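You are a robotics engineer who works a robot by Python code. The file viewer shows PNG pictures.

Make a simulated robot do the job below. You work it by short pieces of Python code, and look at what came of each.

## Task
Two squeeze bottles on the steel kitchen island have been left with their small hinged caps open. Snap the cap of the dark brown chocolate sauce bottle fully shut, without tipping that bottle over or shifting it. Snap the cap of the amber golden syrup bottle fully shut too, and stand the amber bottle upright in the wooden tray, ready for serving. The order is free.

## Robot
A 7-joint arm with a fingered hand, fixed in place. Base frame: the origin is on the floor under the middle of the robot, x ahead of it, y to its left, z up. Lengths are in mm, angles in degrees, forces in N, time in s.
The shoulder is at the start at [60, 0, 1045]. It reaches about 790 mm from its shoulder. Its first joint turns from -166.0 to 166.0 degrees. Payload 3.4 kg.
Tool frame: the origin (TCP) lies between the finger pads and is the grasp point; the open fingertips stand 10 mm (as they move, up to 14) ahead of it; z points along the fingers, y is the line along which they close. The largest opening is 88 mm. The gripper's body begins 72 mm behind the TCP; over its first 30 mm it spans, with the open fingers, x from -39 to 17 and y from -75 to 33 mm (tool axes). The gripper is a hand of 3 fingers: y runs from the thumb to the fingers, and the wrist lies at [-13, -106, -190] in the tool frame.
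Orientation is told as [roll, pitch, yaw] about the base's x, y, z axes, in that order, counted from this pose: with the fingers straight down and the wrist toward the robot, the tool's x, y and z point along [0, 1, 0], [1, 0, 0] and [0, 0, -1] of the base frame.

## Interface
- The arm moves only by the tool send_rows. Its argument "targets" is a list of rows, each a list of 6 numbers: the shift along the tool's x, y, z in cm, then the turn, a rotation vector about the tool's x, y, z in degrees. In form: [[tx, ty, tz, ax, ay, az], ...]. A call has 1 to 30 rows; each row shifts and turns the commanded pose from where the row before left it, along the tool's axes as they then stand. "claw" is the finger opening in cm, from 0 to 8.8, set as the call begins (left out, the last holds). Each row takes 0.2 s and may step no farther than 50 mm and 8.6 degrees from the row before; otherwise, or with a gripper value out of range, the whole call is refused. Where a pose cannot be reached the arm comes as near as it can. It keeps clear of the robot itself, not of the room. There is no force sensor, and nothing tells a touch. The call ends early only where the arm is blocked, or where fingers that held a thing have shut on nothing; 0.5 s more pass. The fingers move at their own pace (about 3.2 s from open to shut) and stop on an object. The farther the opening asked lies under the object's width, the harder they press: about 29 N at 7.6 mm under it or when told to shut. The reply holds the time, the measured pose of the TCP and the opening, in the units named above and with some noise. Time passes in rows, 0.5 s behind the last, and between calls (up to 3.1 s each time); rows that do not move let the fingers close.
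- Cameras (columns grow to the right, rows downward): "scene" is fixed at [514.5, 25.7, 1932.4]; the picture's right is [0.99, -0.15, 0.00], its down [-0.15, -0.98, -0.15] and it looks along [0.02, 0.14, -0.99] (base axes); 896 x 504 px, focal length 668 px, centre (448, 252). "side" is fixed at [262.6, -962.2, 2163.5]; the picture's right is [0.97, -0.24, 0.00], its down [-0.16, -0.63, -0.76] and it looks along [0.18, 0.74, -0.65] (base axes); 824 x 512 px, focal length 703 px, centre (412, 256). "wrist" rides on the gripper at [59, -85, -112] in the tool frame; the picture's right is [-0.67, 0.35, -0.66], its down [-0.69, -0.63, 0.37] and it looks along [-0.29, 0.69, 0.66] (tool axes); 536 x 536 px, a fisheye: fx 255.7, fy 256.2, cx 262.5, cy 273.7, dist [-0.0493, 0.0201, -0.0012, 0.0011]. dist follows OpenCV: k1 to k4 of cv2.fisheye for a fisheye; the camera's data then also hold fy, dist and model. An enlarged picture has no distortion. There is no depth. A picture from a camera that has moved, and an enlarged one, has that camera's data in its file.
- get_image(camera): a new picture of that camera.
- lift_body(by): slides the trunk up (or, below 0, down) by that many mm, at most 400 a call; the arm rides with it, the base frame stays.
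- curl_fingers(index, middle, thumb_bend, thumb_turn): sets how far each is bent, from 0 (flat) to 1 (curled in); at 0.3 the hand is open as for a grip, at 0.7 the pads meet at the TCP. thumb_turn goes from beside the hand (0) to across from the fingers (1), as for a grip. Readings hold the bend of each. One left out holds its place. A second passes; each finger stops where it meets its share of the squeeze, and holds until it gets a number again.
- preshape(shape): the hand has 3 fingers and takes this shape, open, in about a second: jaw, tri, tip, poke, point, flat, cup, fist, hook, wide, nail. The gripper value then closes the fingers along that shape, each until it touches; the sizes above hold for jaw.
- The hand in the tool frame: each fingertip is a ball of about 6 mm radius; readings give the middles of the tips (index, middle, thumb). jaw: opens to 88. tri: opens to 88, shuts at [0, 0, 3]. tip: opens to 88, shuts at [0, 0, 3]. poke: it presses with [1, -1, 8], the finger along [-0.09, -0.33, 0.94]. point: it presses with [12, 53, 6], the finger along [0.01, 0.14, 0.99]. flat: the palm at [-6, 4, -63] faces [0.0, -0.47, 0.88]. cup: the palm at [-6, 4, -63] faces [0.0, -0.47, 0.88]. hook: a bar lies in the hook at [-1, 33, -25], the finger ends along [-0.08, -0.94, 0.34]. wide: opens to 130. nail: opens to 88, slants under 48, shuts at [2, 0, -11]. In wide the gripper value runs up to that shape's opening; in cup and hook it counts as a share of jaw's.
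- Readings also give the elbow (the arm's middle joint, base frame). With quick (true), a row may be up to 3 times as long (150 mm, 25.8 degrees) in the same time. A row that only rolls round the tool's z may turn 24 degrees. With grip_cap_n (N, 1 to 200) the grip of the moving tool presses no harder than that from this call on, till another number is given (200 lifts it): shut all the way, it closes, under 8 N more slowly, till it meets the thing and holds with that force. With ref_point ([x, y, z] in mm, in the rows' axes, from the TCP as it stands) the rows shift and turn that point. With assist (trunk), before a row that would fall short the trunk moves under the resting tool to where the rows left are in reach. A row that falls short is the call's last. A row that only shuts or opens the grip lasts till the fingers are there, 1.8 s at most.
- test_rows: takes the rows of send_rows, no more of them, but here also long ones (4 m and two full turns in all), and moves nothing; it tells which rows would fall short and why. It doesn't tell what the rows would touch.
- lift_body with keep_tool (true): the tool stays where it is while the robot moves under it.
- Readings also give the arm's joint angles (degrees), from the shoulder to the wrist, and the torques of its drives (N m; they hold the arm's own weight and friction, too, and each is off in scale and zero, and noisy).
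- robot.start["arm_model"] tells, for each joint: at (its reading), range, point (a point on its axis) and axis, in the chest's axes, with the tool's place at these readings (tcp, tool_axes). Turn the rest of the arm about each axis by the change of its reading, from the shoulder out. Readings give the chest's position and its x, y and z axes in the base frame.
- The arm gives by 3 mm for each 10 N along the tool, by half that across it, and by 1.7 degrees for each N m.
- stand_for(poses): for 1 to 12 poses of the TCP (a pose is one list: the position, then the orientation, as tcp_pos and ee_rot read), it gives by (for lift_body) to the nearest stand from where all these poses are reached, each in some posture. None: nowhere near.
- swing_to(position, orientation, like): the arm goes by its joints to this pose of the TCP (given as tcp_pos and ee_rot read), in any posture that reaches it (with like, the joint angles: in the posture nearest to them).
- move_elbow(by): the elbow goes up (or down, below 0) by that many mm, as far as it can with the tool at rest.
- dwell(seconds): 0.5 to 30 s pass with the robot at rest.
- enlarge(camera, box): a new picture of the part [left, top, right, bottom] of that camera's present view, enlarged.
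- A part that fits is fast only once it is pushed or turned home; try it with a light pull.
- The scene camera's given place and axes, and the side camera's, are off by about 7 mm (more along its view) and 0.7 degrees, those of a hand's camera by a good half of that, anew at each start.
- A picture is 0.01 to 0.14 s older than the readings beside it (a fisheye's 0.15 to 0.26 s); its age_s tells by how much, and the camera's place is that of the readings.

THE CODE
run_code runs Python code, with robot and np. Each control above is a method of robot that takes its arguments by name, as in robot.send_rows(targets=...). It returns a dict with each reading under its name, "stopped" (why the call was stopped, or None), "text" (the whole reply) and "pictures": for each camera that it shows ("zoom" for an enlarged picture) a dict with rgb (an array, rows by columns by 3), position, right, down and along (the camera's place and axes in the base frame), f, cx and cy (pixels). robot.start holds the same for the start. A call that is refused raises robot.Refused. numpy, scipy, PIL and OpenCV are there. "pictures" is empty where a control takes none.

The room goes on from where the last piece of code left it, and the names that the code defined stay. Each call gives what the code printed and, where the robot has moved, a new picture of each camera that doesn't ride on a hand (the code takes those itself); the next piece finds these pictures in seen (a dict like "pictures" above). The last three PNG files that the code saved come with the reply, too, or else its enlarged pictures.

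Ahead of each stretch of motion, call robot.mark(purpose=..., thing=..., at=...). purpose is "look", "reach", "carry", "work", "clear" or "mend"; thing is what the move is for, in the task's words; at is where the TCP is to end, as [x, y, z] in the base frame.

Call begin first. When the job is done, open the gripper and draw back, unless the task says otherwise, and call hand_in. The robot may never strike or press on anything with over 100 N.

Request:
begin()

```text
The code runs in /workdir/runs/start0.
t: 0.0
tcp_pos: [345.4, -22.1, 1263.3]
ee_rot: [-0.1, 0.0, 0.0]
opening: 87.9
shape: jaw
bend: [0.3, 0.3, 0.3, 0.97]
fingertips: [[5.5, 48.6, 1.6], [-9.1, 50.5, 3.0], [0.5, -50.3, 2.1]]
joint angles: [-6.7, -26.8, -9.4, 91.8, -2.4, 77.7, -3.4]
joint torques: [-0.25, -1.63, 0.72, -4.71, 0.05, -0.52, -0.07]
elbow: [-25.9, -12.6, 1292.2]
trunk travel left (down, up): [-518.0, 72.0]
chest position: [-0.6, 0.3, 1044.7]
chest axes: [[1.0, 0.0, 0.0008], [0.0, 1.0, -0.0005], [-0.0008, 0.0005, 1.0]]
at 0 s; pictures: scene, side
```

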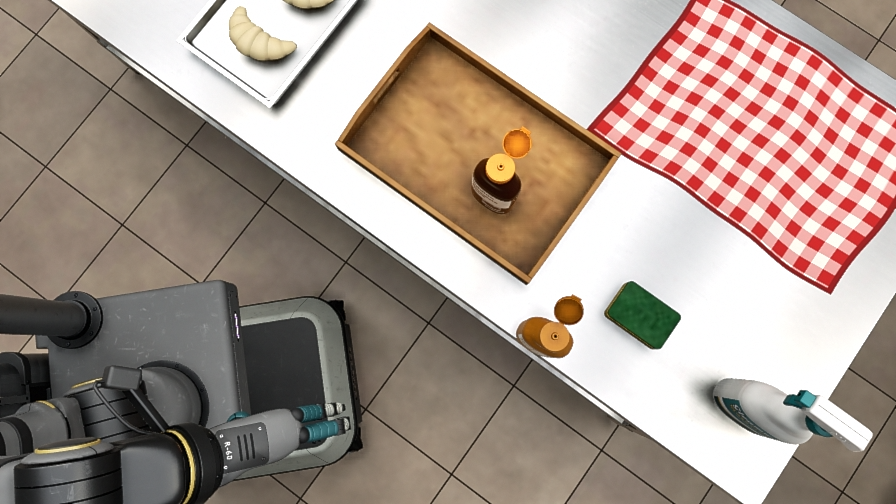

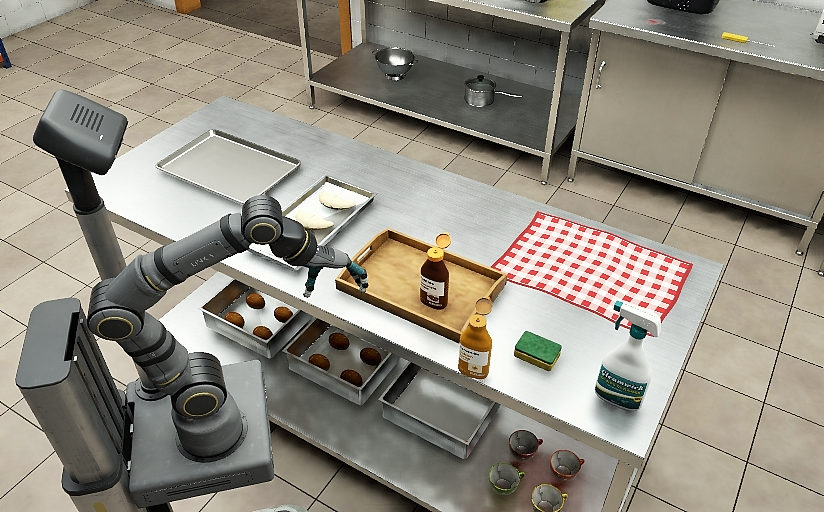

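```python
print(robot.start.keys())
print(robot.start['text'])
print(robot.start['arm_model'])
for c,p in robot.start['pictures'].items():
    print(c,{k:v for k,v in p.items() if k!='rgb'})
from PIL import Image
Z={}
def enl(name,cam,box):
    r=robot.enlarge(camera=cam,box=box)
    p=r['pictures']['zoom']; Z[name]=p
    Image.fromarray(p['rgb']).save(name+'.png')
    print(name,p['rgb'].shape,{k:v for k,v in p.items() if k!='rgb'})
    return p
enl('sc_b','scene',[450,110,570,230])
enl('sc_a','scene',[495,270,615,390])
```

```text
dict_keys(['stopped', 'text', 't', 'tcp_pos', 'ee_rot', 'opening', 'shape', 'bend', 'fingertips', 'joint angles', 'joint torques', 'elbow', 'trunk travel left (down, up)', 'chest position', 'chest axes', 'pictures', 'arm_model'])
t: 0.0
tcp_pos: [345.4, -22.1, 1263.3]
ee_rot: [-0.1, 0.0, 0.0]
opening: 87.9
shape: jaw
bend: [0.3, 0.3, 0.3, 0.97]
fingertips: [[5.5, 48.6, 1.6], [-9.1, 50.5, 3.0], [0.5, -50.3, 2.1]]
joint angles: [-6.7, -26.8, -9.4, 91.8, -2.4, 77.7, -3.4]
joint torques: [-0.25, -1.63, 0.72, -4.71, 0.05, -0.52, -0.07]
elbow: [-25.9, -12.6, 1292.2]
trunk travel left (down, up): [-518.0, 72.0]
chest position: [-0.6, 0.3, 1044.7]
chest axes: [[1.0, 0.0, 0.0008], [0.0, 1.0, -0.0005], [-0.0008, 0.0005, 1.0]]
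{'at': [-6.69, -26.79, -9.37, 91.8, -2.4, 77.67, -3.36], 'range': [[-164.0, 164.0], [-84.0, 118.0], [-147.0, 147.0], [2.0, 147.0], [-164.0, 164.0], [-115.0, 115.0], [-172.0, 172.0]], 'point': [[60.7, -0.4, -153.2], [60.8, -0.5, 0.3], [25.9, -4.6, 70.1], [-24.9, -16.3, 248.0], [51.0, -23.9, 320.4], [242.7, -36.1, 408.2], [284.8, -36.0, 352.2]], 'axis': [[-0.0008, 0.0005, -1.0], [-0.1166, 0.9932, 0.0006], [-0.4469, -0.053, 0.893], [0.0294, 0.9968, 0.0738], [0.9077, -0.0575, 0.4156], [0.0469, 0.9983, 0.0358], [0.6011, 0.0004, -0.7991]], 'slides': [False, False, False, False, False, False, False], 'tcp': [348.5, -23.3, 218.3], 'tool_axes': [[0.0001, 1.0, 0.0005], [1.0, -0.0001, -0.0008], [-0.0008, 0.0005, -1.0]]}
scene {'position': array([ 514.5,   25.7, 1932.4]), 'right': array([ 0.9882, -0.153 ,  0.    ]), 'down': array([-0.1514, -0.9777, -0.1454]), 'along': array([ 0.0222,  0.1437, -0.9894]), 'f': 667.8, 'cx': 448.0, 'cy': 252.0, 'age_s': 0.053}
wrist {'position': array([ 262. ,   35.9, 1375.1]), 'right': array([ 0.3474, -0.669 ,  0.6572]), 'down': array([-0.6288, -0.6861, -0.366 ]), 'along': array([ 0.6957, -0.2861, -0.6589]), 'f': 255.7, 'cx': 262.5, 'cy': 273.7, 'fy': 256.2, 'dist': array([-0.0493,  0.0201, -0.0012,  0.0011]), 'model': 'fisheye', 'age_s': 0.189}
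side {'position': array([ 262.6, -962.2, 2163.5]), 'right': array([ 0.9703, -0.2417,  0.    ]), 'down': array([-0.1573, -0.6315, -0.7593]), 'along': array([ 0.1835,  0.7368, -0.6508]), 'f': 703.4, 'cx': 412.0, 'cy': 256.0, 'age_s': 0.05}
sc_b (504, 896, 3) {'position': array([ 514.5,   25.7, 1932.4]), 'right': array([ 0.9882, -0.153 ,  0.    ]), 'down': array([-0.1514, -0.9777, -0.1454]), 'along': array([ 0.0222,  0.1437, -0.9894]), 'f': 2804.9, 'cx': 187.6, 'cy': 596.4, 'age_s': 0.055}
sc_a (504, 896, 3) {'position': array([ 514.5,   25.7, 1932.4]), 'right': array([ 0.9882, -0.153 ,  0.    ]), 'down': array([-0.1514, -0.9777, -0.1454]), 'along': array([ 0.0222,  0.1437, -0.9894]), 'f': 2804.9, 'cx': -1.4, 'cy': -75.6, 'age_s': 0.052}
at 4 s; pictures: sc_b.png, sc_a.png
```

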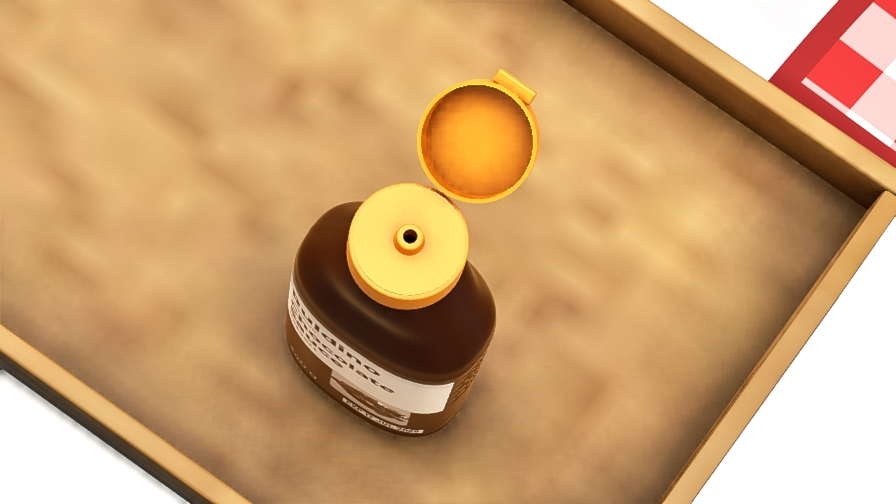

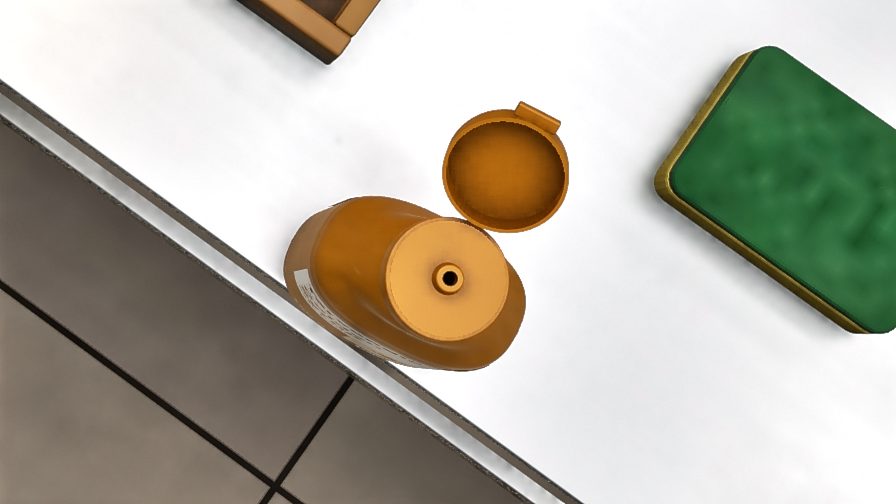

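```python
enl('sd_b','side',[390,225,480,315])
enl('sd_a','side',[430,292,520,382])
r=robot.get_image(camera='wrist'); Image.fromarray(r['pictures']['wrist']['rgb']).save('w0.png'); W0=r['pictures']['wrist']
```

```text
sd_b (512, 824, 3) {'position': array([ 262.6, -962.2, 2163.5]), 'right': array([ 0.9703, -0.2417,  0.    ]), 'down': array([-0.1573, -0.6315, -0.7593]), 'along': array([ 0.1835,  0.7368, -0.6508]), 'f': 4001.3, 'cx': 281.2, 'cy': 176.4, 'age_s': 0.047}
sd_a (512, 824, 3) {'position': array([ 262.6, -962.2, 2163.5]), 'right': array([ 0.9703, -0.2417,  0.    ]), 'down': array([-0.1573, -0.6315, -0.7593]), 'along': array([ 0.1835,  0.7368, -0.6508]), 'f': 4001.3, 'cx': 53.6, 'cy': -204.8, 'age_s': 0.037}
at 8 s; pictures: sd_b.png, sd_a.png, w0.png
```

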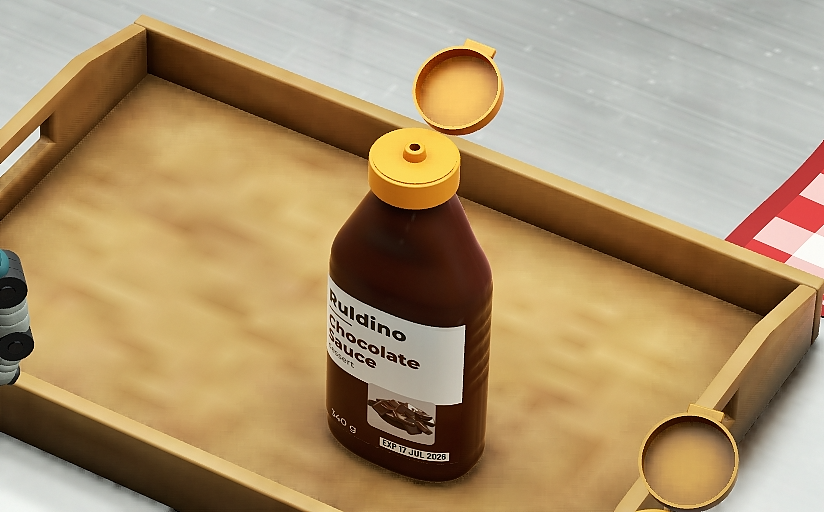

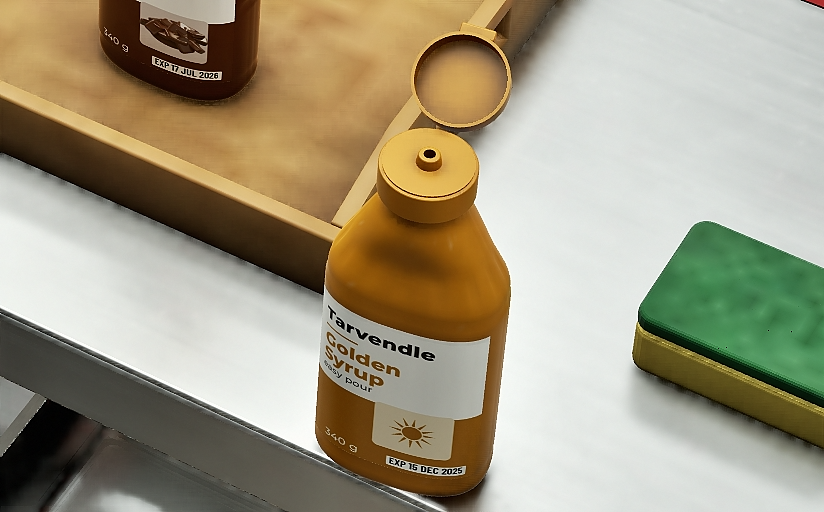

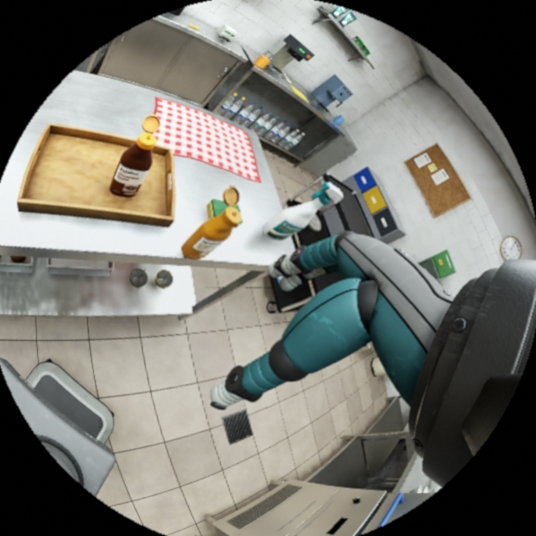

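```python
import cv2
def ray(p,uv):
    u,v=uv
    if p.get('model')=='fisheye':
        K=np.array([[p['f'],0,p['cx']],[0,p['fy'],p['cy']],[0,0,1]])
        x,y=cv2.fisheye.undistortPoints(np.array([[[u,v]]],float),K,np.array(p['dist'],float)).ravel()
    else:
        x=(u-p['cx'])/p['f']; y=(v-p['cy'])/p['f']
    d=np.array(p['along'])+x*np.array(p['right'])+y*np.array(p['down'])
    return np.array(p['position'],float),d/np.linalg.norm(d)
def proj(p,X):
    X=np.atleast_2d(X)-p['position']
    x=X@p['right'];y=X@p['down'];z=X@p['along']
    if p.get('model')=='fisheye':
        r=np.hypot(x,y);th=np.arctan2(r,z);k=p['dist']
        td=th*(1+k[0]*th**2+k[1]*th**4+k[2]*th**6+k[3]*th**8)
        return np.c_[p['cx']+p['f']*td*x/r,p['cy']+p['fy']*td*y/r]
    return np.c_[p['cx']+p['f']*x/z,p['cy']+p['f']*y/z]
def tri(*obs):
    A=np.zeros((3,3));b=np.zeros(3);R=[ray(p,uv) for p,uv in obs]
    for o,d in R:
        M=np.eye(3)-np.outer(d,d);A+=M;b+=M@o
    X=np.linalg.solve(A,b)
    return X,[float(np.linalg.norm(np.cross(X-o,d))) for o,d in R]
def onz(p,uv,z):
    o,d=ray(p,uv);return o+d*(z-o[2])/d[2]
np.set_printoptions(precision=1,suppress=True)
S=robot.start['pictures']['scene'];D=robot.start['pictures']['side']
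print('b spout',tri((Z['sc_b'],(410,236)),(Z['sd_b'],(415,147))))
print('b tab',tri((Z['sc_b'],(518,82)),(Z['sd_b'],(481,44))))
print('b lid c',tri((Z['sc_b'],(478,143)),(Z['sd_b'],(457,90))))
print('a spout',tri((Z['sc_a'],(450,278)),(Z['sd_a'],(429,154))))
print('a tab',tri((Z['sc_a'],(540,113)),(Z['sd_a'],(479,27))))
print('a lid c',tri((Z['sc_a'],(506,176)),(Z['sd_a'],(461,80))))
print('tray corners')
for a,b in [((430,25),(388,229)),((619,153),(508,274)),((527,282),(463,339)),((337,146),(335,281))]:
    print(tri((S,a),(D,b)))
print('table corner',tri((S,(765,507)),(D,(643,458))))
print('cloth',tri((S,(831,292)),(D,(655,331))),tri((S,(589,129)),(D,(492,266))))
print('wrist b',tri((Z['sc_b'],(410,236)),(Z['sd_b'],(415,147)),(W0,(148,137))))
print('wrist a',tri((Z['sc_a'],(450,278)),(Z['sd_a'],(429,154)),(W0,(236,213))))
enl('w_b','wrist',[100,105,190,205])
enl('w_a','wrist',[170,175,260,265])
```

```text
b spout (array([ 618.7,  245.7, 1101. ]), [1.4330483304344959, 1.4330483304345734])
b tab (array([ 656.9,  283.1, 1118.7]), [1.7627465027864584, 1.7627465027865747])
b lid c (array([ 643.2,  269.6, 1107.4]), [1.48702536357315, 1.4870253635731407])
a spout (array([ 651.4,   22. , 1087.5]), [0.9708296851959375, 0.9708296851958184])
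a tab (array([ 683.9,   65.5, 1104.9]), [1.4967379845862385, 1.496737984586344])
a lid c (array([ 672.2,   49.1, 1095.3]), [1.2260786639109147, 1.2260786639108898])
tray corners
(array([563.3, 518.8, 966.9]), [0.478007801441654, 0.4780078014415753])
(array([819.7, 276.9, 955.6]), [4.679803093287144, 4.679803093287252])
(array([649.6, 106.8, 936.4]), [2.8939251593040014, 2.893925159304042])
(array([392.7, 353.7, 958.2]), [2.8938474510512, 2.8938474510513355])
table corner (array([ 934. , -270.5,  902.5]), [7.254308355673182, 7.254308355672849])
cloth (array([1101.4,   22.5,  932. ]), [4.9329180789420635, 4.932918078942108]) (array([787.5, 321.4, 951. ]), [9.150189309535778, 9.150189309535648])
wrist b (array([ 619.9,  250.2, 1082.2]), [0.7806909885595225, 11.55192118688215, 11.988834312300774])
wrist a (array([ 650.1,   19.9, 1079. ]), [2.781068154619235, 8.015732107445197, 10.338393146691077])
w_b (536, 536, 3) {'position': array([ 261.7,   35.8, 1374.9]), 'right': array([ 0.3, -0.7,  0.7]), 'down': array([-0.6, -0.7, -0.4]), 'along': array([ 0.7, -0.3, -0.7]), 'f': 761.6, 'cx': 745.8, 'cy': 752.8, 'age_s': 0.19}
w_a (536, 536, 3) {'position': array([ 261.7,   35.8, 1374.9]), 'right': array([ 0.3, -0.7,  0.7]), 'down': array([-0.6, -0.7, -0.4]), 'along': array([ 0.7, -0.3, -0.7]), 'f': 1347.1, 'cx': 547.8, 'cy': 581.9, 'age_s': 0.206}
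at 11 s; pictures: w_b.png, w_a.png
```

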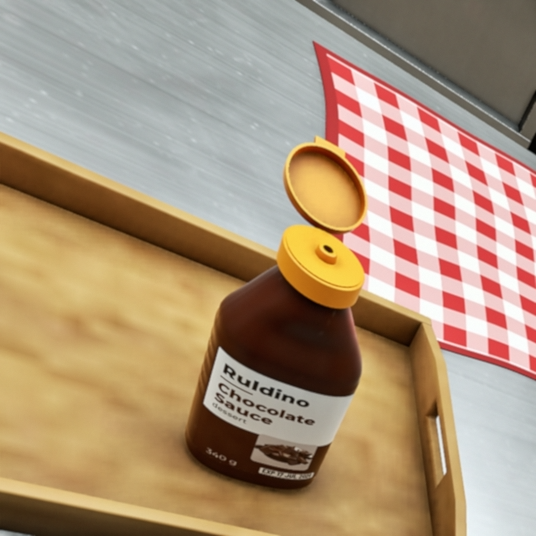

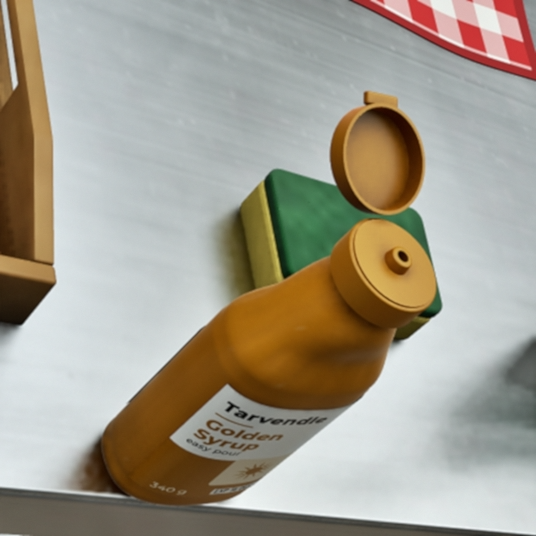

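```python
np.set_printoptions(precision=3,suppress=True)
print({k:v for k,v in Z['w_b'].items() if k!='rgb'})
print('b',tri((Z['sc_b'],(410,236)),(Z['sd_b'],(415,147)),(Z['w_b'],(329,249))))
print('a',tri((Z['sc_a'],(450,278)),(Z['sd_a'],(429,154)),(Z['w_a'],(403,256))))
print('b',tri((Z['sc_b'],(410,236)),(Z['w_b'],(329,249))))
print('a',tri((Z['sc_a'],(450,278)),(Z['w_a'],(403,256))))
from scipy.spatial.transform import Rotation as Rot
R0=np.array([[0,1,0],[1,0,0],[0,0,-1.]]).T
def Rof(e): return Rot.from_euler('xyz',e,degrees=True).as_matrix()@R0
def eof(R): return Rot.from_matrix(R@R0.T).as_euler('xyz',degrees=True)
st=robot.start
def tips(st): return np.array(st['tcp_pos'])+np.array(st['fingertips'])@Rof(st['ee_rot']).T
print(tips(st))
def draw(p,pts,name,r=6,extra=None):
    im=p['rgb'].copy()
    for X in np.atleast_2d(pts):
        uv=proj(p,X)[0]; d=np.linalg.norm(X-p['position'])
        cv2.circle(im,(int(uv[0]*16),int(uv[1]*16)),int(r*p['f']/d*16),(255,0,0),1,cv2.LINE_AA,4)
    Image.fromarray(im).save(name+'.png')
enl('sc_h','scene',[280,380,364,464]);draw(Z['sc_h'],tips(st),'sc_h')
enl('sd_h','side',[295,230,381,316]);draw(Z['sd_h'],tips(st),'sd_h')
enl('w_h','wrist',[180,240,370,430]);draw(Z['w_h'],tips(st),'w_h')
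```

```text
{'position': array([ 261.7,   35.8, 1374.9]), 'right': array([ 0.347, -0.669,  0.658]), 'down': array([-0.628, -0.686, -0.366]), 'along': array([ 0.696, -0.286, -0.658]), 'f': 761.6, 'cx': 745.8, 'cy': 752.8, 'age_s': 0.19}
b (array([ 619.791,  248.965, 1084.312]), [1.471028561499589, 10.711673170278688, 11.642674252189508])
a (array([ 650.132,   20.002, 1078.381]), [2.7858543754812928, 8.374799266197488, 10.70109225940657])
b (array([ 622.542,  249.63 , 1070.799]), [4.517864162036747, 4.517864162037034])
a (array([ 653.632,   17.247, 1065.72 ]), [4.871589884781468, 4.871589884781465])
[[ 394.     -16.603 1261.69 ]
 [ 395.9    -31.205 1260.316]
 [ 295.1    -21.604 1261.199]]
sc_h (504, 896, 3) {'position': array([ 514.5,   25.7, 1932.4]), 'right': array([ 0.988, -0.153,  0.   ]), 'down': array([-0.151, -0.978, -0.145]), 'along': array([ 0.022,  0.144, -0.989]), 'f': 4007.1, 'cx': 1204.0, 'cy': -768.0, 'age_s': 0.025}
sd_h (512, 824, 3) {'position': array([ 262.6, -962.2, 2163.5]), 'right': array([ 0.97 , -0.242,  0.   ]), 'down': array([-0.157, -0.631, -0.759]), 'along': array([ 0.183,  0.737, -0.651]), 'f': 4187.4, 'cx': 852.6, 'cy': 154.8, 'age_s': 0.032}
w_h (536, 536, 3) {'position': array([ 261.7,   35.8, 1374.9]), 'right': array([ 0.347, -0.669,  0.658]), 'down': array([-0.628, -0.686, -0.366]), 'along': array([ 0.696, -0.286, -0.658]), 'f': 574.2, 'cx': 227.7, 'cy': 85.1, 'age_s': 0.203}
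at 16 s; pictures: sc_h.png, sd_h.png, w_h.png
```

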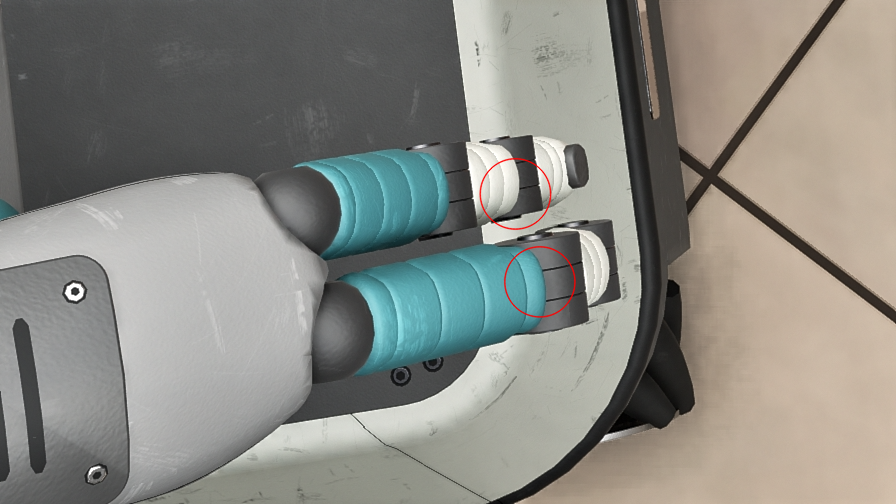

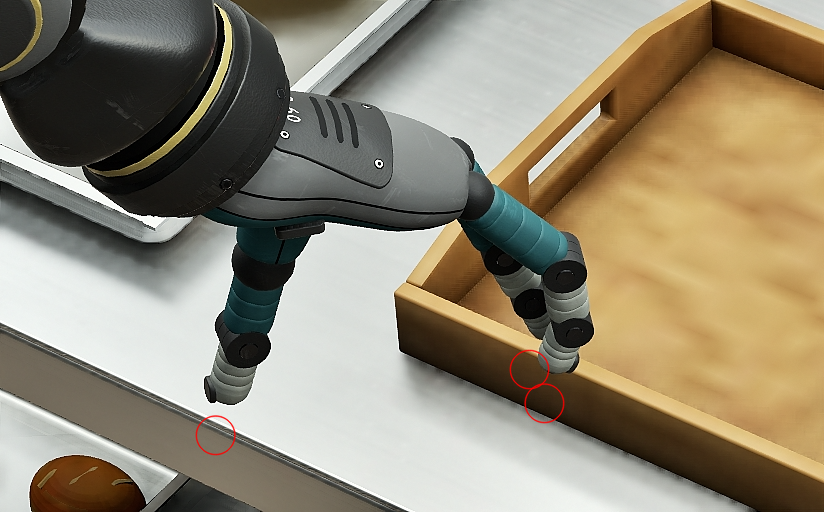

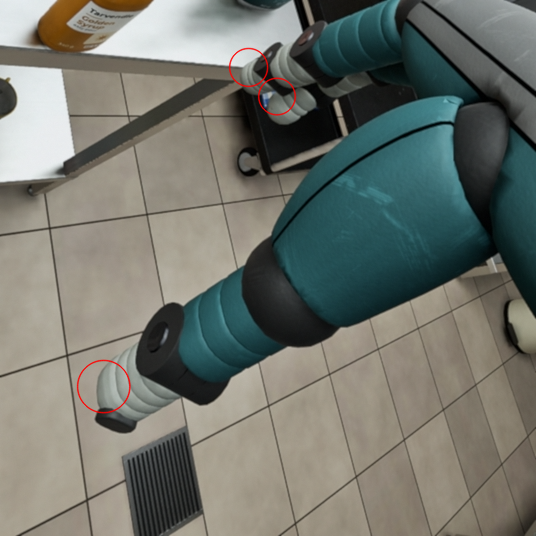

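```python
def crop(p,c,h=40,s=6):
    im=p['rgb']; x0=int(c[0])-h; y0=int(c[1])-h
    M=np.array([[s,0,-x0*s+ (s-1)/2],[0,s,-y0*s+(s-1)/2]],float)
    o=cv2.warpAffine(im,M,(2*h*s,2*h*s),flags=cv2.INTER_CUBIC)
    step=10 if h<=50 else 20
    for x in range((x0//step+1)*step,x0+2*h,step):
        X=int((x-x0)*s); cv2.line(o,(X,0),(X,8),(255,0,0),1); cv2.putText(o,str(x),(X-12,20),0,0.38,(255,0,0),1,cv2.LINE_AA)
        for y in range((y0//step+1)*step,y0+2*h,step):
            cv2.circle(o,(X,int((y-y0)*s)),1,(255,0,255),-1)
    for y in range((y0//step+1)*step,y0+2*h,step):
        Y=int((y-y0)*s); cv2.line(o,(0,Y),(8,Y),(255,0,0),1); cv2.putText(o,str(y),(10,Y+4),0,0.38,(255,0,0),1,cv2.LINE_AA)
    return o
def sheet(name,items,cols=3):
    while len(items)%cols: items.append(np.zeros_like(items[0]))
    Image.fromarray(np.vstack([np.hstack(items[i:i+cols]) for i in range(0,len(items),cols)])).save(name+'.png')
def enq(name,cam,c,h=42):
    H,W={'scene':(504,896),'side':(512,824),'wrist':(536,536)}[cam]
    x=int(np.clip(c[0],h,W-h));y=int(np.clip(c[1],h,H-h))
    Z[name]=robot.enlarge(camera=cam,box=[x-h,y-h,x+h,y+h])['pictures']['zoom'];return Z[name]
def conv(p,q,uv):
    o,d=ray(p,uv);return proj(q,o+d*1000)[0]
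its=[]
cs=[((430,25),(388,229),(49,125)),((619,153),(508,274),(173,150)),((527,282),(463,339),(174,219)),((337,146),(335,281),(17,202))]
for i,(a,b,c) in enumerate(cs):
    p=enq(f'sc_t{i}','scene',a);its.append(crop(p,conv(S,p,a),60,3))
    p=enq(f'sd_t{i}','side',b);its.append(crop(p,conv(D,p,b),60,3))
    p=enq(f'w_t{i}','wrist',c,30 if i!=3 else 17);its.append(crop(p,conv(W0,p,c),60,3))
sheet('corners',its)
sheet('tips',[crop(Z['sd_h'],(230,375),50,4),crop(Z['sd_h'],(555,335),50,4),crop(Z['sc_h'],(550,175),50,4),crop(Z['w_h'],(130,390),50,4),crop(Z['w_h'],(275,85),50,4)])
```

```text
at 21 s; pictures: corners.png, tips.png
```

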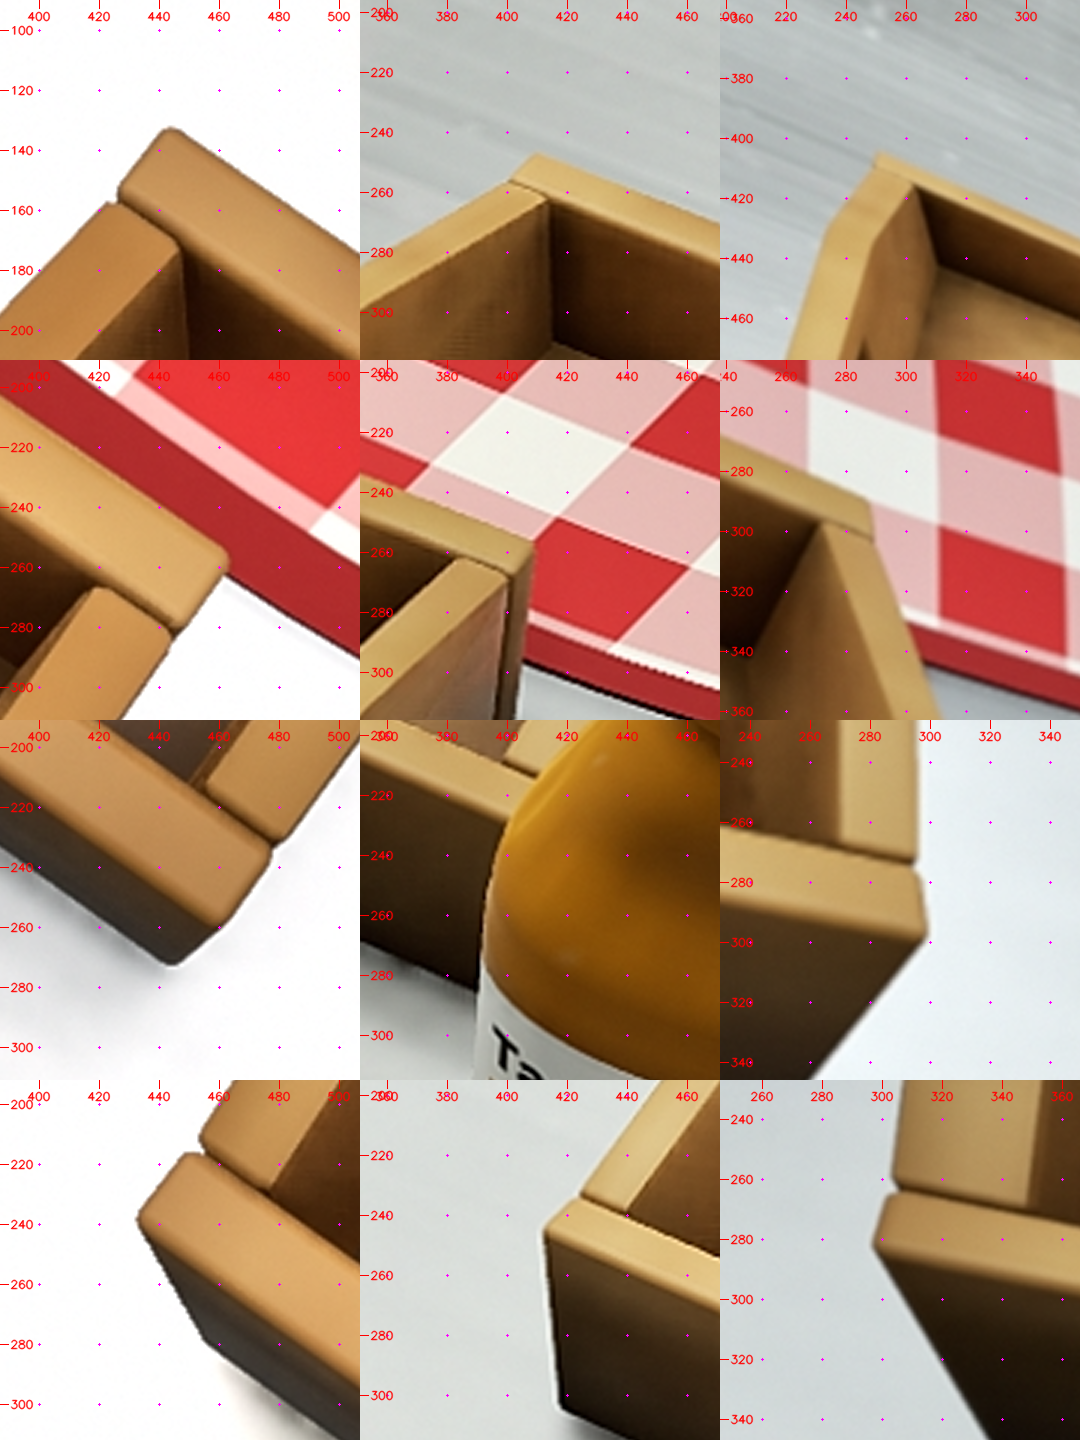

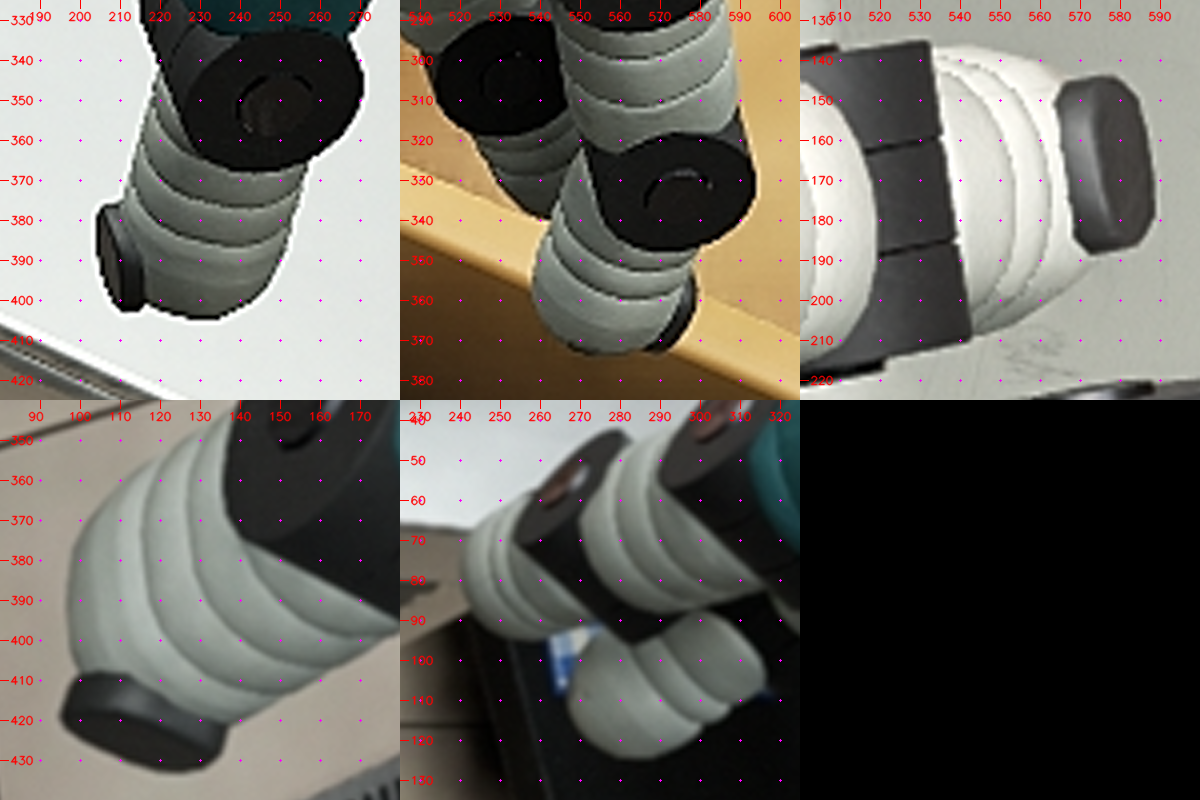

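```python
from scipy.optimize import least_squares
def camname(p):
    if np.linalg.norm(np.array(p['position'])-S['position'])<1: return 'scene'
    if np.linalg.norm(np.array(p['position'])-D['position'])<1: return 'side'
    return 'wrist'
CAL={c:np.zeros(6) for c in ['scene','side','wrist']}
def cor(p,cal=None):
    c=(cal or CAL)[camname(p)]
    A=np.c_[p['right'],p['down'],p['along']]
    B=A@Rot.from_rotvec(c[3:],degrees=True).as_matrix()
    q=dict(p);q['position']=np.array(p['position'])+A@c[:3];q['right'],q['down'],q['along']=B.T
    return q
OBS={'bs':[('sc_b',(410,236)),('sd_b',(415,147)),('w_b',(329,249))],
'as':[('sc_a',(450,278)),('sd_a',(429,154)),('w_a',(403,256))],
't0':[('sc_t0',(444,131)),('sd_t0',(409,246)),('w_t0',(250,404))],
't1':[('sc_t1',(465,257)),('sd_t1',(410,256)),('w_t1',(288,290))],
't2':[('sc_t2',(460,261)),('w_t2',(300,300))],
't3':[('sc_t3',(431,239)),('sd_t3',(411,245)),('w_t3',(296,282))],
't3b':[('sc_t3',(455,280)),('sd_t3',(417,305))],
}
T=tips(st)
KN=[(T[2],'sd_h',(231,386)),(T[1],'sd_h',(557,355)),(T[0],'sd_h',(542,322)),(T[0],'sc_h',(544,171)),(T[2],'w_h',(124,393)),(T[0],'w_h',(258,77)),(T[1],'w_h',(285,108))]
def BA(wk=1.5):
    names=list(OBS)
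    X0=np.concatenate([np.zeros(18)]+[tri(*[(Z[n],uv) for n,uv in OBS[k]])[0] for k in names])
    def res(x):
        cal={c:x[6*i:6*i+6] for i,c in enumerate(['scene','side','wrist'])}
        P={k:x[18+3*i:21+3*i] for i,k in enumerate(names)}
        r=[]
        for c,s in [('scene',1),('side',1),('wrist',.6)]:
            r+=list(cal[c]/(np.array([4,4,7,.45,.45,.45])*s))
        C={}
        def e(X,n,uv):
            if n not in C: C[n]=cor(Z[n],cal)
            o,d=ray(C[n],uv);return np.cross(X-o,d)
        for k in names:
            for n,uv in OBS[k]: r+=list(e(P[k],n,uv)/0.6)
        for X,n,uv in KN: r+=list(e(X,n,uv)/wk)
        t=[P[f't{i}'] for i in range(4)]
        zm=np.mean([a[2] for a in t]); r+=[(a[2]-zm)/0.5 for a in t]
        r+=list((t[0]+t[2]-t[1]-t[3])[:2]/0.7); r.append((np.linalg.norm(t[0]-t[2])-np.linalg.norm(t[1]-t[3]))/0.7)
        r+=list((P['t3']-P['t3b'])[:2]/0.5)
        return np.array(r)
    s=least_squares(res,X0)
    x=s.x; sd=np.sqrt(np.diag(np.linalg.inv(s.jac.T@s.jac)))
    for i,c in enumerate(['scene','side','wrist']): CAL[c]=x[6*i:6*i+6]
    P={k:x[18+3*i:21+3*i] for i,k in enumerate(names)}
    print('cost',s.cost,CAL)
    for i,k in enumerate(names): print(k,P[k].round(1),sd[18+3*i:21+3*i].round(1),np.round(tri(*[(cor(Z[n]),uv) for n,uv in OBS[k]])[1],1))
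    for X,n,uv in KN:
        o,d=ray(cor(Z[n]),uv);print(n,(o+d*((X-o)@d)-X).round(1))
    return P
P=BA()
```

```text
cost 5.112058778690769 {'scene': array([-0.608,  2.232, -0.722, -0.12 , -0.247,  0.097]), 'side': array([-0.827,  2.54 ,  0.059, -0.503, -0.161, -0.308]), 'wrist': array([-2.946, -2.758, -4.036,  0.117, -0.055,  0.003])}
bs [ 615.6  248.2 1077.5] [1.7 1.8 1.9] [0.4 0.1 0.4]
as [ 648.    18.6 1070.4] [1.7 1.3 1.8] [0.1 0.1 0. ]
t0 [558.8 537.5 933.6] [2.1 3.4 2.7] [0.2 0.  0.1]
t1 [819.8 277.  933.7] [2.8 2.5 2.7] [0.1 0.  0.1]
t2 [644.2 101.2 933.7] [1.9 1.6 2.7] [0. 0.]
t3 [383.4 361.6 933.8] [1.4 2.5 2.7] [0.1 0.2 0.2]
t3b [383.4 361.6 898.8] [1.5 2.5 2.9] [0.1 0.1]
sd_h [ 0.7 -0.  -0. ]
sd_h [-0.1  0.3  0.3]
sd_h [-0.2  0.1  0.1]
sc_h [ 0.7 -0.2 -0.1]
w_h [-0.2 -0.5  0.2]
w_h [ 0.1 -0.1  0.2]
w_h [-0.6 -0.7 -0.3]
at 21 s; pictures: none, as the robot has not moved
```

```python
sheet('capb',[crop(Z['sc_b'],(440,190),130,2),crop(Z['sd_b'],(435,125),130,2),crop(Z['w_b'],(322,220),130,2)])
def rectify(p,O,e1,e2,h=40,s=6):
    p=cor(p); g=(np.arange(2*h*s)+.5)/s-h
    A,B=np.meshgrid(g,-g)
    X=O+A.reshape(-1,1)*e1+B.reshape(-1,1)*e2
    uv=proj(p,X).astype(np.float32).reshape(2*h*s,2*h*s,2)
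    return cv2.remap(p['rgb'],uv[...,0],uv[...,1],cv2.INTER_CUBIC)
def ctri(*o): return tri(*[(cor(Z[n]),uv) for n,uv in o])
print('b tab',ctri(('sc_b',(518,82)),('sd_b',(481,44)),('w_b',(332,144))))
print('a tab',ctri(('sc_a',(540,113)),('sd_a',(479,27)),('w_a',(381,95))))
def model(m):
    c=np.array([m['x'],m['y'],m['z']]);az=np.radians(m['az'])
    u=np.array([np.cos(az),np.sin(az),0]);v=np.array([-u[1],u[0],0]);w=np.array([0,0,1.])
    t=np.linspace(0,2*np.pi,49)[:,None]
    R=m['R'];L=[]
    circ=lambda o,a,b,r:o+r*(np.cos(t)*a+np.sin(t)*b)
    L.append(circ(c,u,v,R));L.append(circ(c-w*m['hc'],u,v,R));L.append(circ(c+w*m['hs'],u,v,3.7))
    H=c+u*m['hu']+w*m['hz'];a=np.radians(m['ang'])
    d=-u*np.cos(a)+w*np.sin(a);n=u*np.sin(a)+w*np.cos(a)
    lc=H+d*m['hu']+n*(m['gap']-m['hz'])
    L.append(circ(lc,d,v,R));L.append(circ(lc+n*m['hl'],d,v,R))
    for hh in (m['t0'],m['t1']):
        L.append(np.array([lc+n*hh+d*dd+v*vv for dd,vv in [(R-1,-7),(R+m['tab'],-7),(R+m['tab'],7),(R-1,7)]]))
    return L
def over(p,L,c=None,h=None,size=520,balls=None):
    p=cor(p)
    allp=proj(p,np.vstack(L))
    if c is None: c=(allp.min(0)+allp.max(0))/2
    if h is None: h=(allp.max(0)-allp.min(0)).max()*0.6
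    s=size/(2*h);M=np.array([[s,0,-(c[0]-h)*s],[0,s,-(c[1]-h)*s]])
    o=cv2.warpAffine(p['rgb'],M,(size,size),flags=cv2.INTER_CUBIC)
    for l in L:
        uv=proj(p,l)*s+M[:,2]
        cv2.polylines(o,[(uv*16).astype(np.int32)],False,(0,80,255),1,cv2.LINE_AA,4)
    if balls is not None:
        for X in balls:
            uv=proj(p,X)[0]*s+M[:,2];d=(X-p['position'])@p['along']
            cv2.circle(o,(int(uv[0]*16),int(uv[1]*16)),int(6*s*p['f']/d*16),(255,0,0),1,cv2.LINE_AA,4)
    return o
base=dict(R=18.5,hc=15,hs=6,hu=19.5,hz=0,gap=0,hl=8,t0=4,t1=7,tab=4)
MB=dict(base,x=615.6,y=248.2,z=1071.5,az=44,ang=148)
MA=dict(base,x=648,y=18.6,z=1064.4,az=53,ang=140)
sheet('fit',[over(Z[n],model(MB)) for n in ['sc_b','sd_b','w_b']]+[over(Z[n],model(MA)) for n in ['sc_a','sd_a','w_a']])
```

```text
b tab (array([ 654.601,  287.062, 1094.472]), [0.3763160656635591, 0.07929337133000991, 0.4459383261084058])
a tab (array([ 681.097,   63.238, 1086.643]), [0.10342028185082727, 0.3049121504683835, 0.2537407354530525])
at 21 s; pictures: capb.png, fit.png
```

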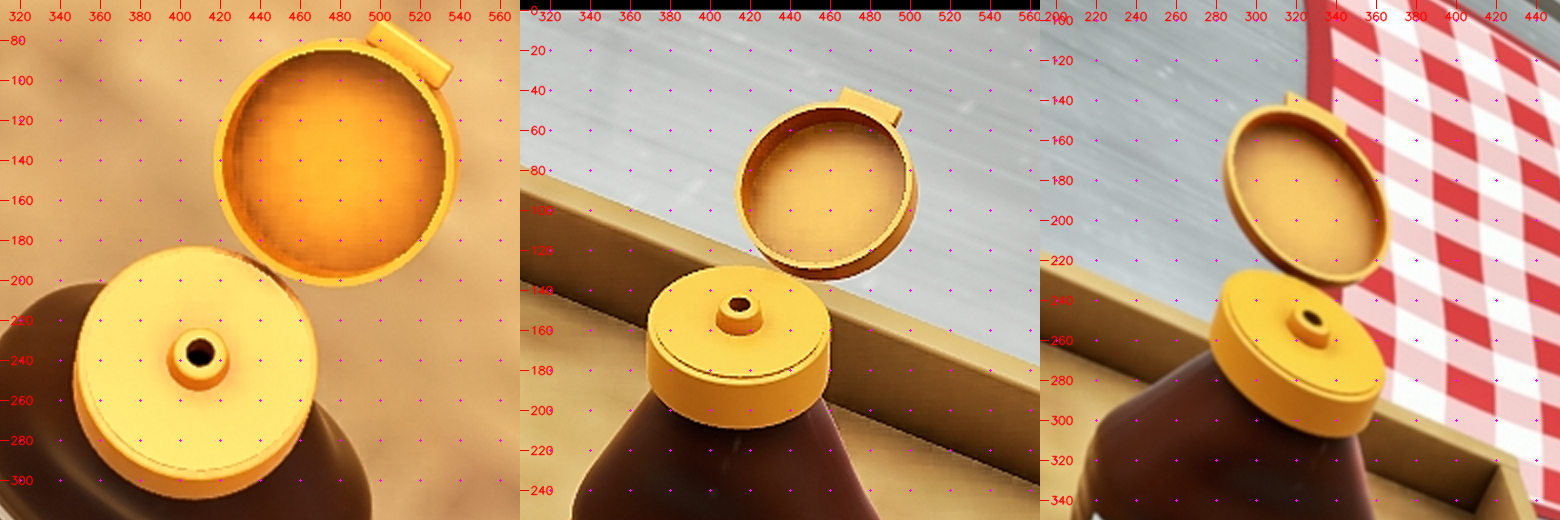

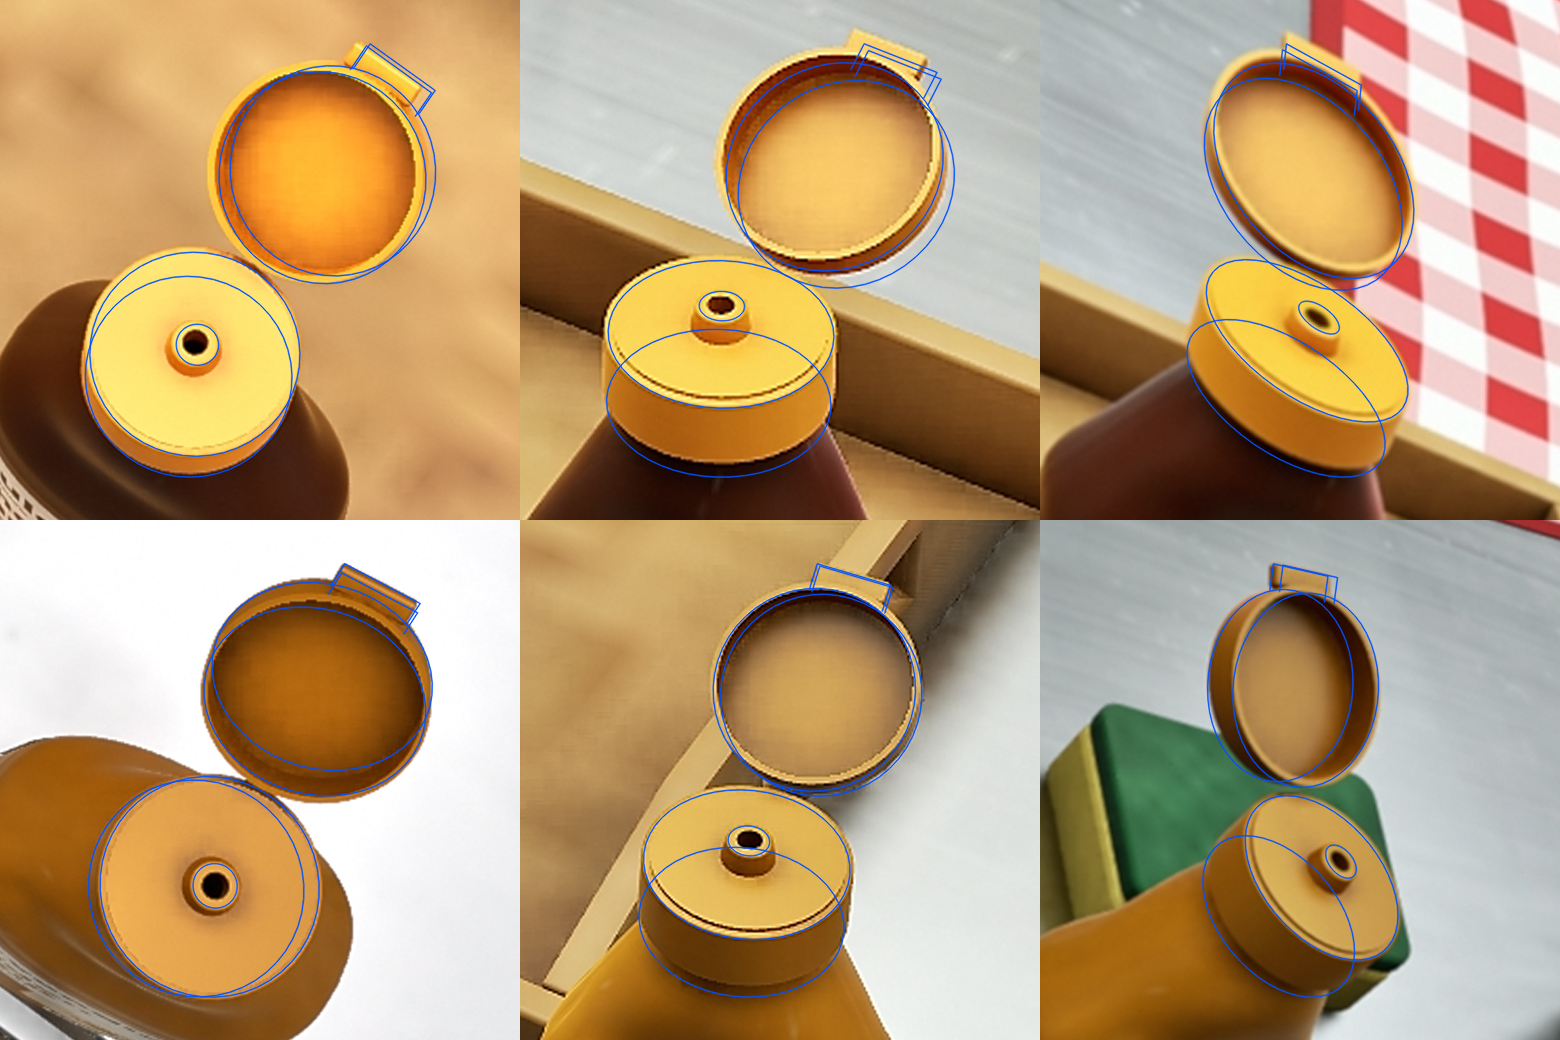

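```python
base=dict(R=19,hc=12.5,hs=6,hu=20,hz=0,gap=0,hl=6.5,t0=3.5,t1=6.5,tab=3.5)
MB=dict(base,x=615.6,y=248.2,z=1071.7,az=45,ang=142)
MA=dict(base,x=648,y=18.6,z=1064.7,az=53.3,ang=142)
sheet('fit',[over(Z[n],model(MB)) for n in ['sc_b','sd_b','w_b']]+[over(Z[n],model(MA)) for n in ['sc_a','sd_a','w_a']])
def axes(m):
    az=np.radians(m['az']);u=np.array([np.cos(az),np.sin(az),0]);return np.array([m['x'],m['y'],m['z']]),u,np.array([-u[1],u[0],0]),np.array([0,0,1.])
def body(m,a=38,b=24,n=2.6):
    c,u,v,w=axes(m);t=np.linspace(0,2*np.pi,73)[:,None]
    f=lambda x:np.sign(x)*abs(x)**(2/n)
    return [c-w*h+a*f(np.cos(t))*v+b*f(np.sin(t))*u for h in (165.5,110,55)]
sheet('fit2',[over(Z[n],body(MB)) for n in ['sc_b','sd_b','w_b']]+[over(Z[n],body(MA)) for n in ['sc_a','sd_a','w_a']])
c,u,v,w=axes(MA)
for n,uv in [('sc_a',(0,80)),('sc_a',(580,502)),('w_a',(0,488)),('w_a',(536,523)),('sd_a',(0,309))]:
    X=onz(cor(Z[n]),uv,899);print(X.round(1),((X-c)@np.array([.707,.707,0])).round(1))
```

```text
[523.5 114.7 899. ] -20.1
[707.  -68.7 899. ] -20.0
[577.9  59.7 899. ] -20.5
[ 791.6 -142.4  899. ] -12.3
[506.9 129.5 899. ] -21.4
at 21 s; pictures: fit.png, fit2.png
```

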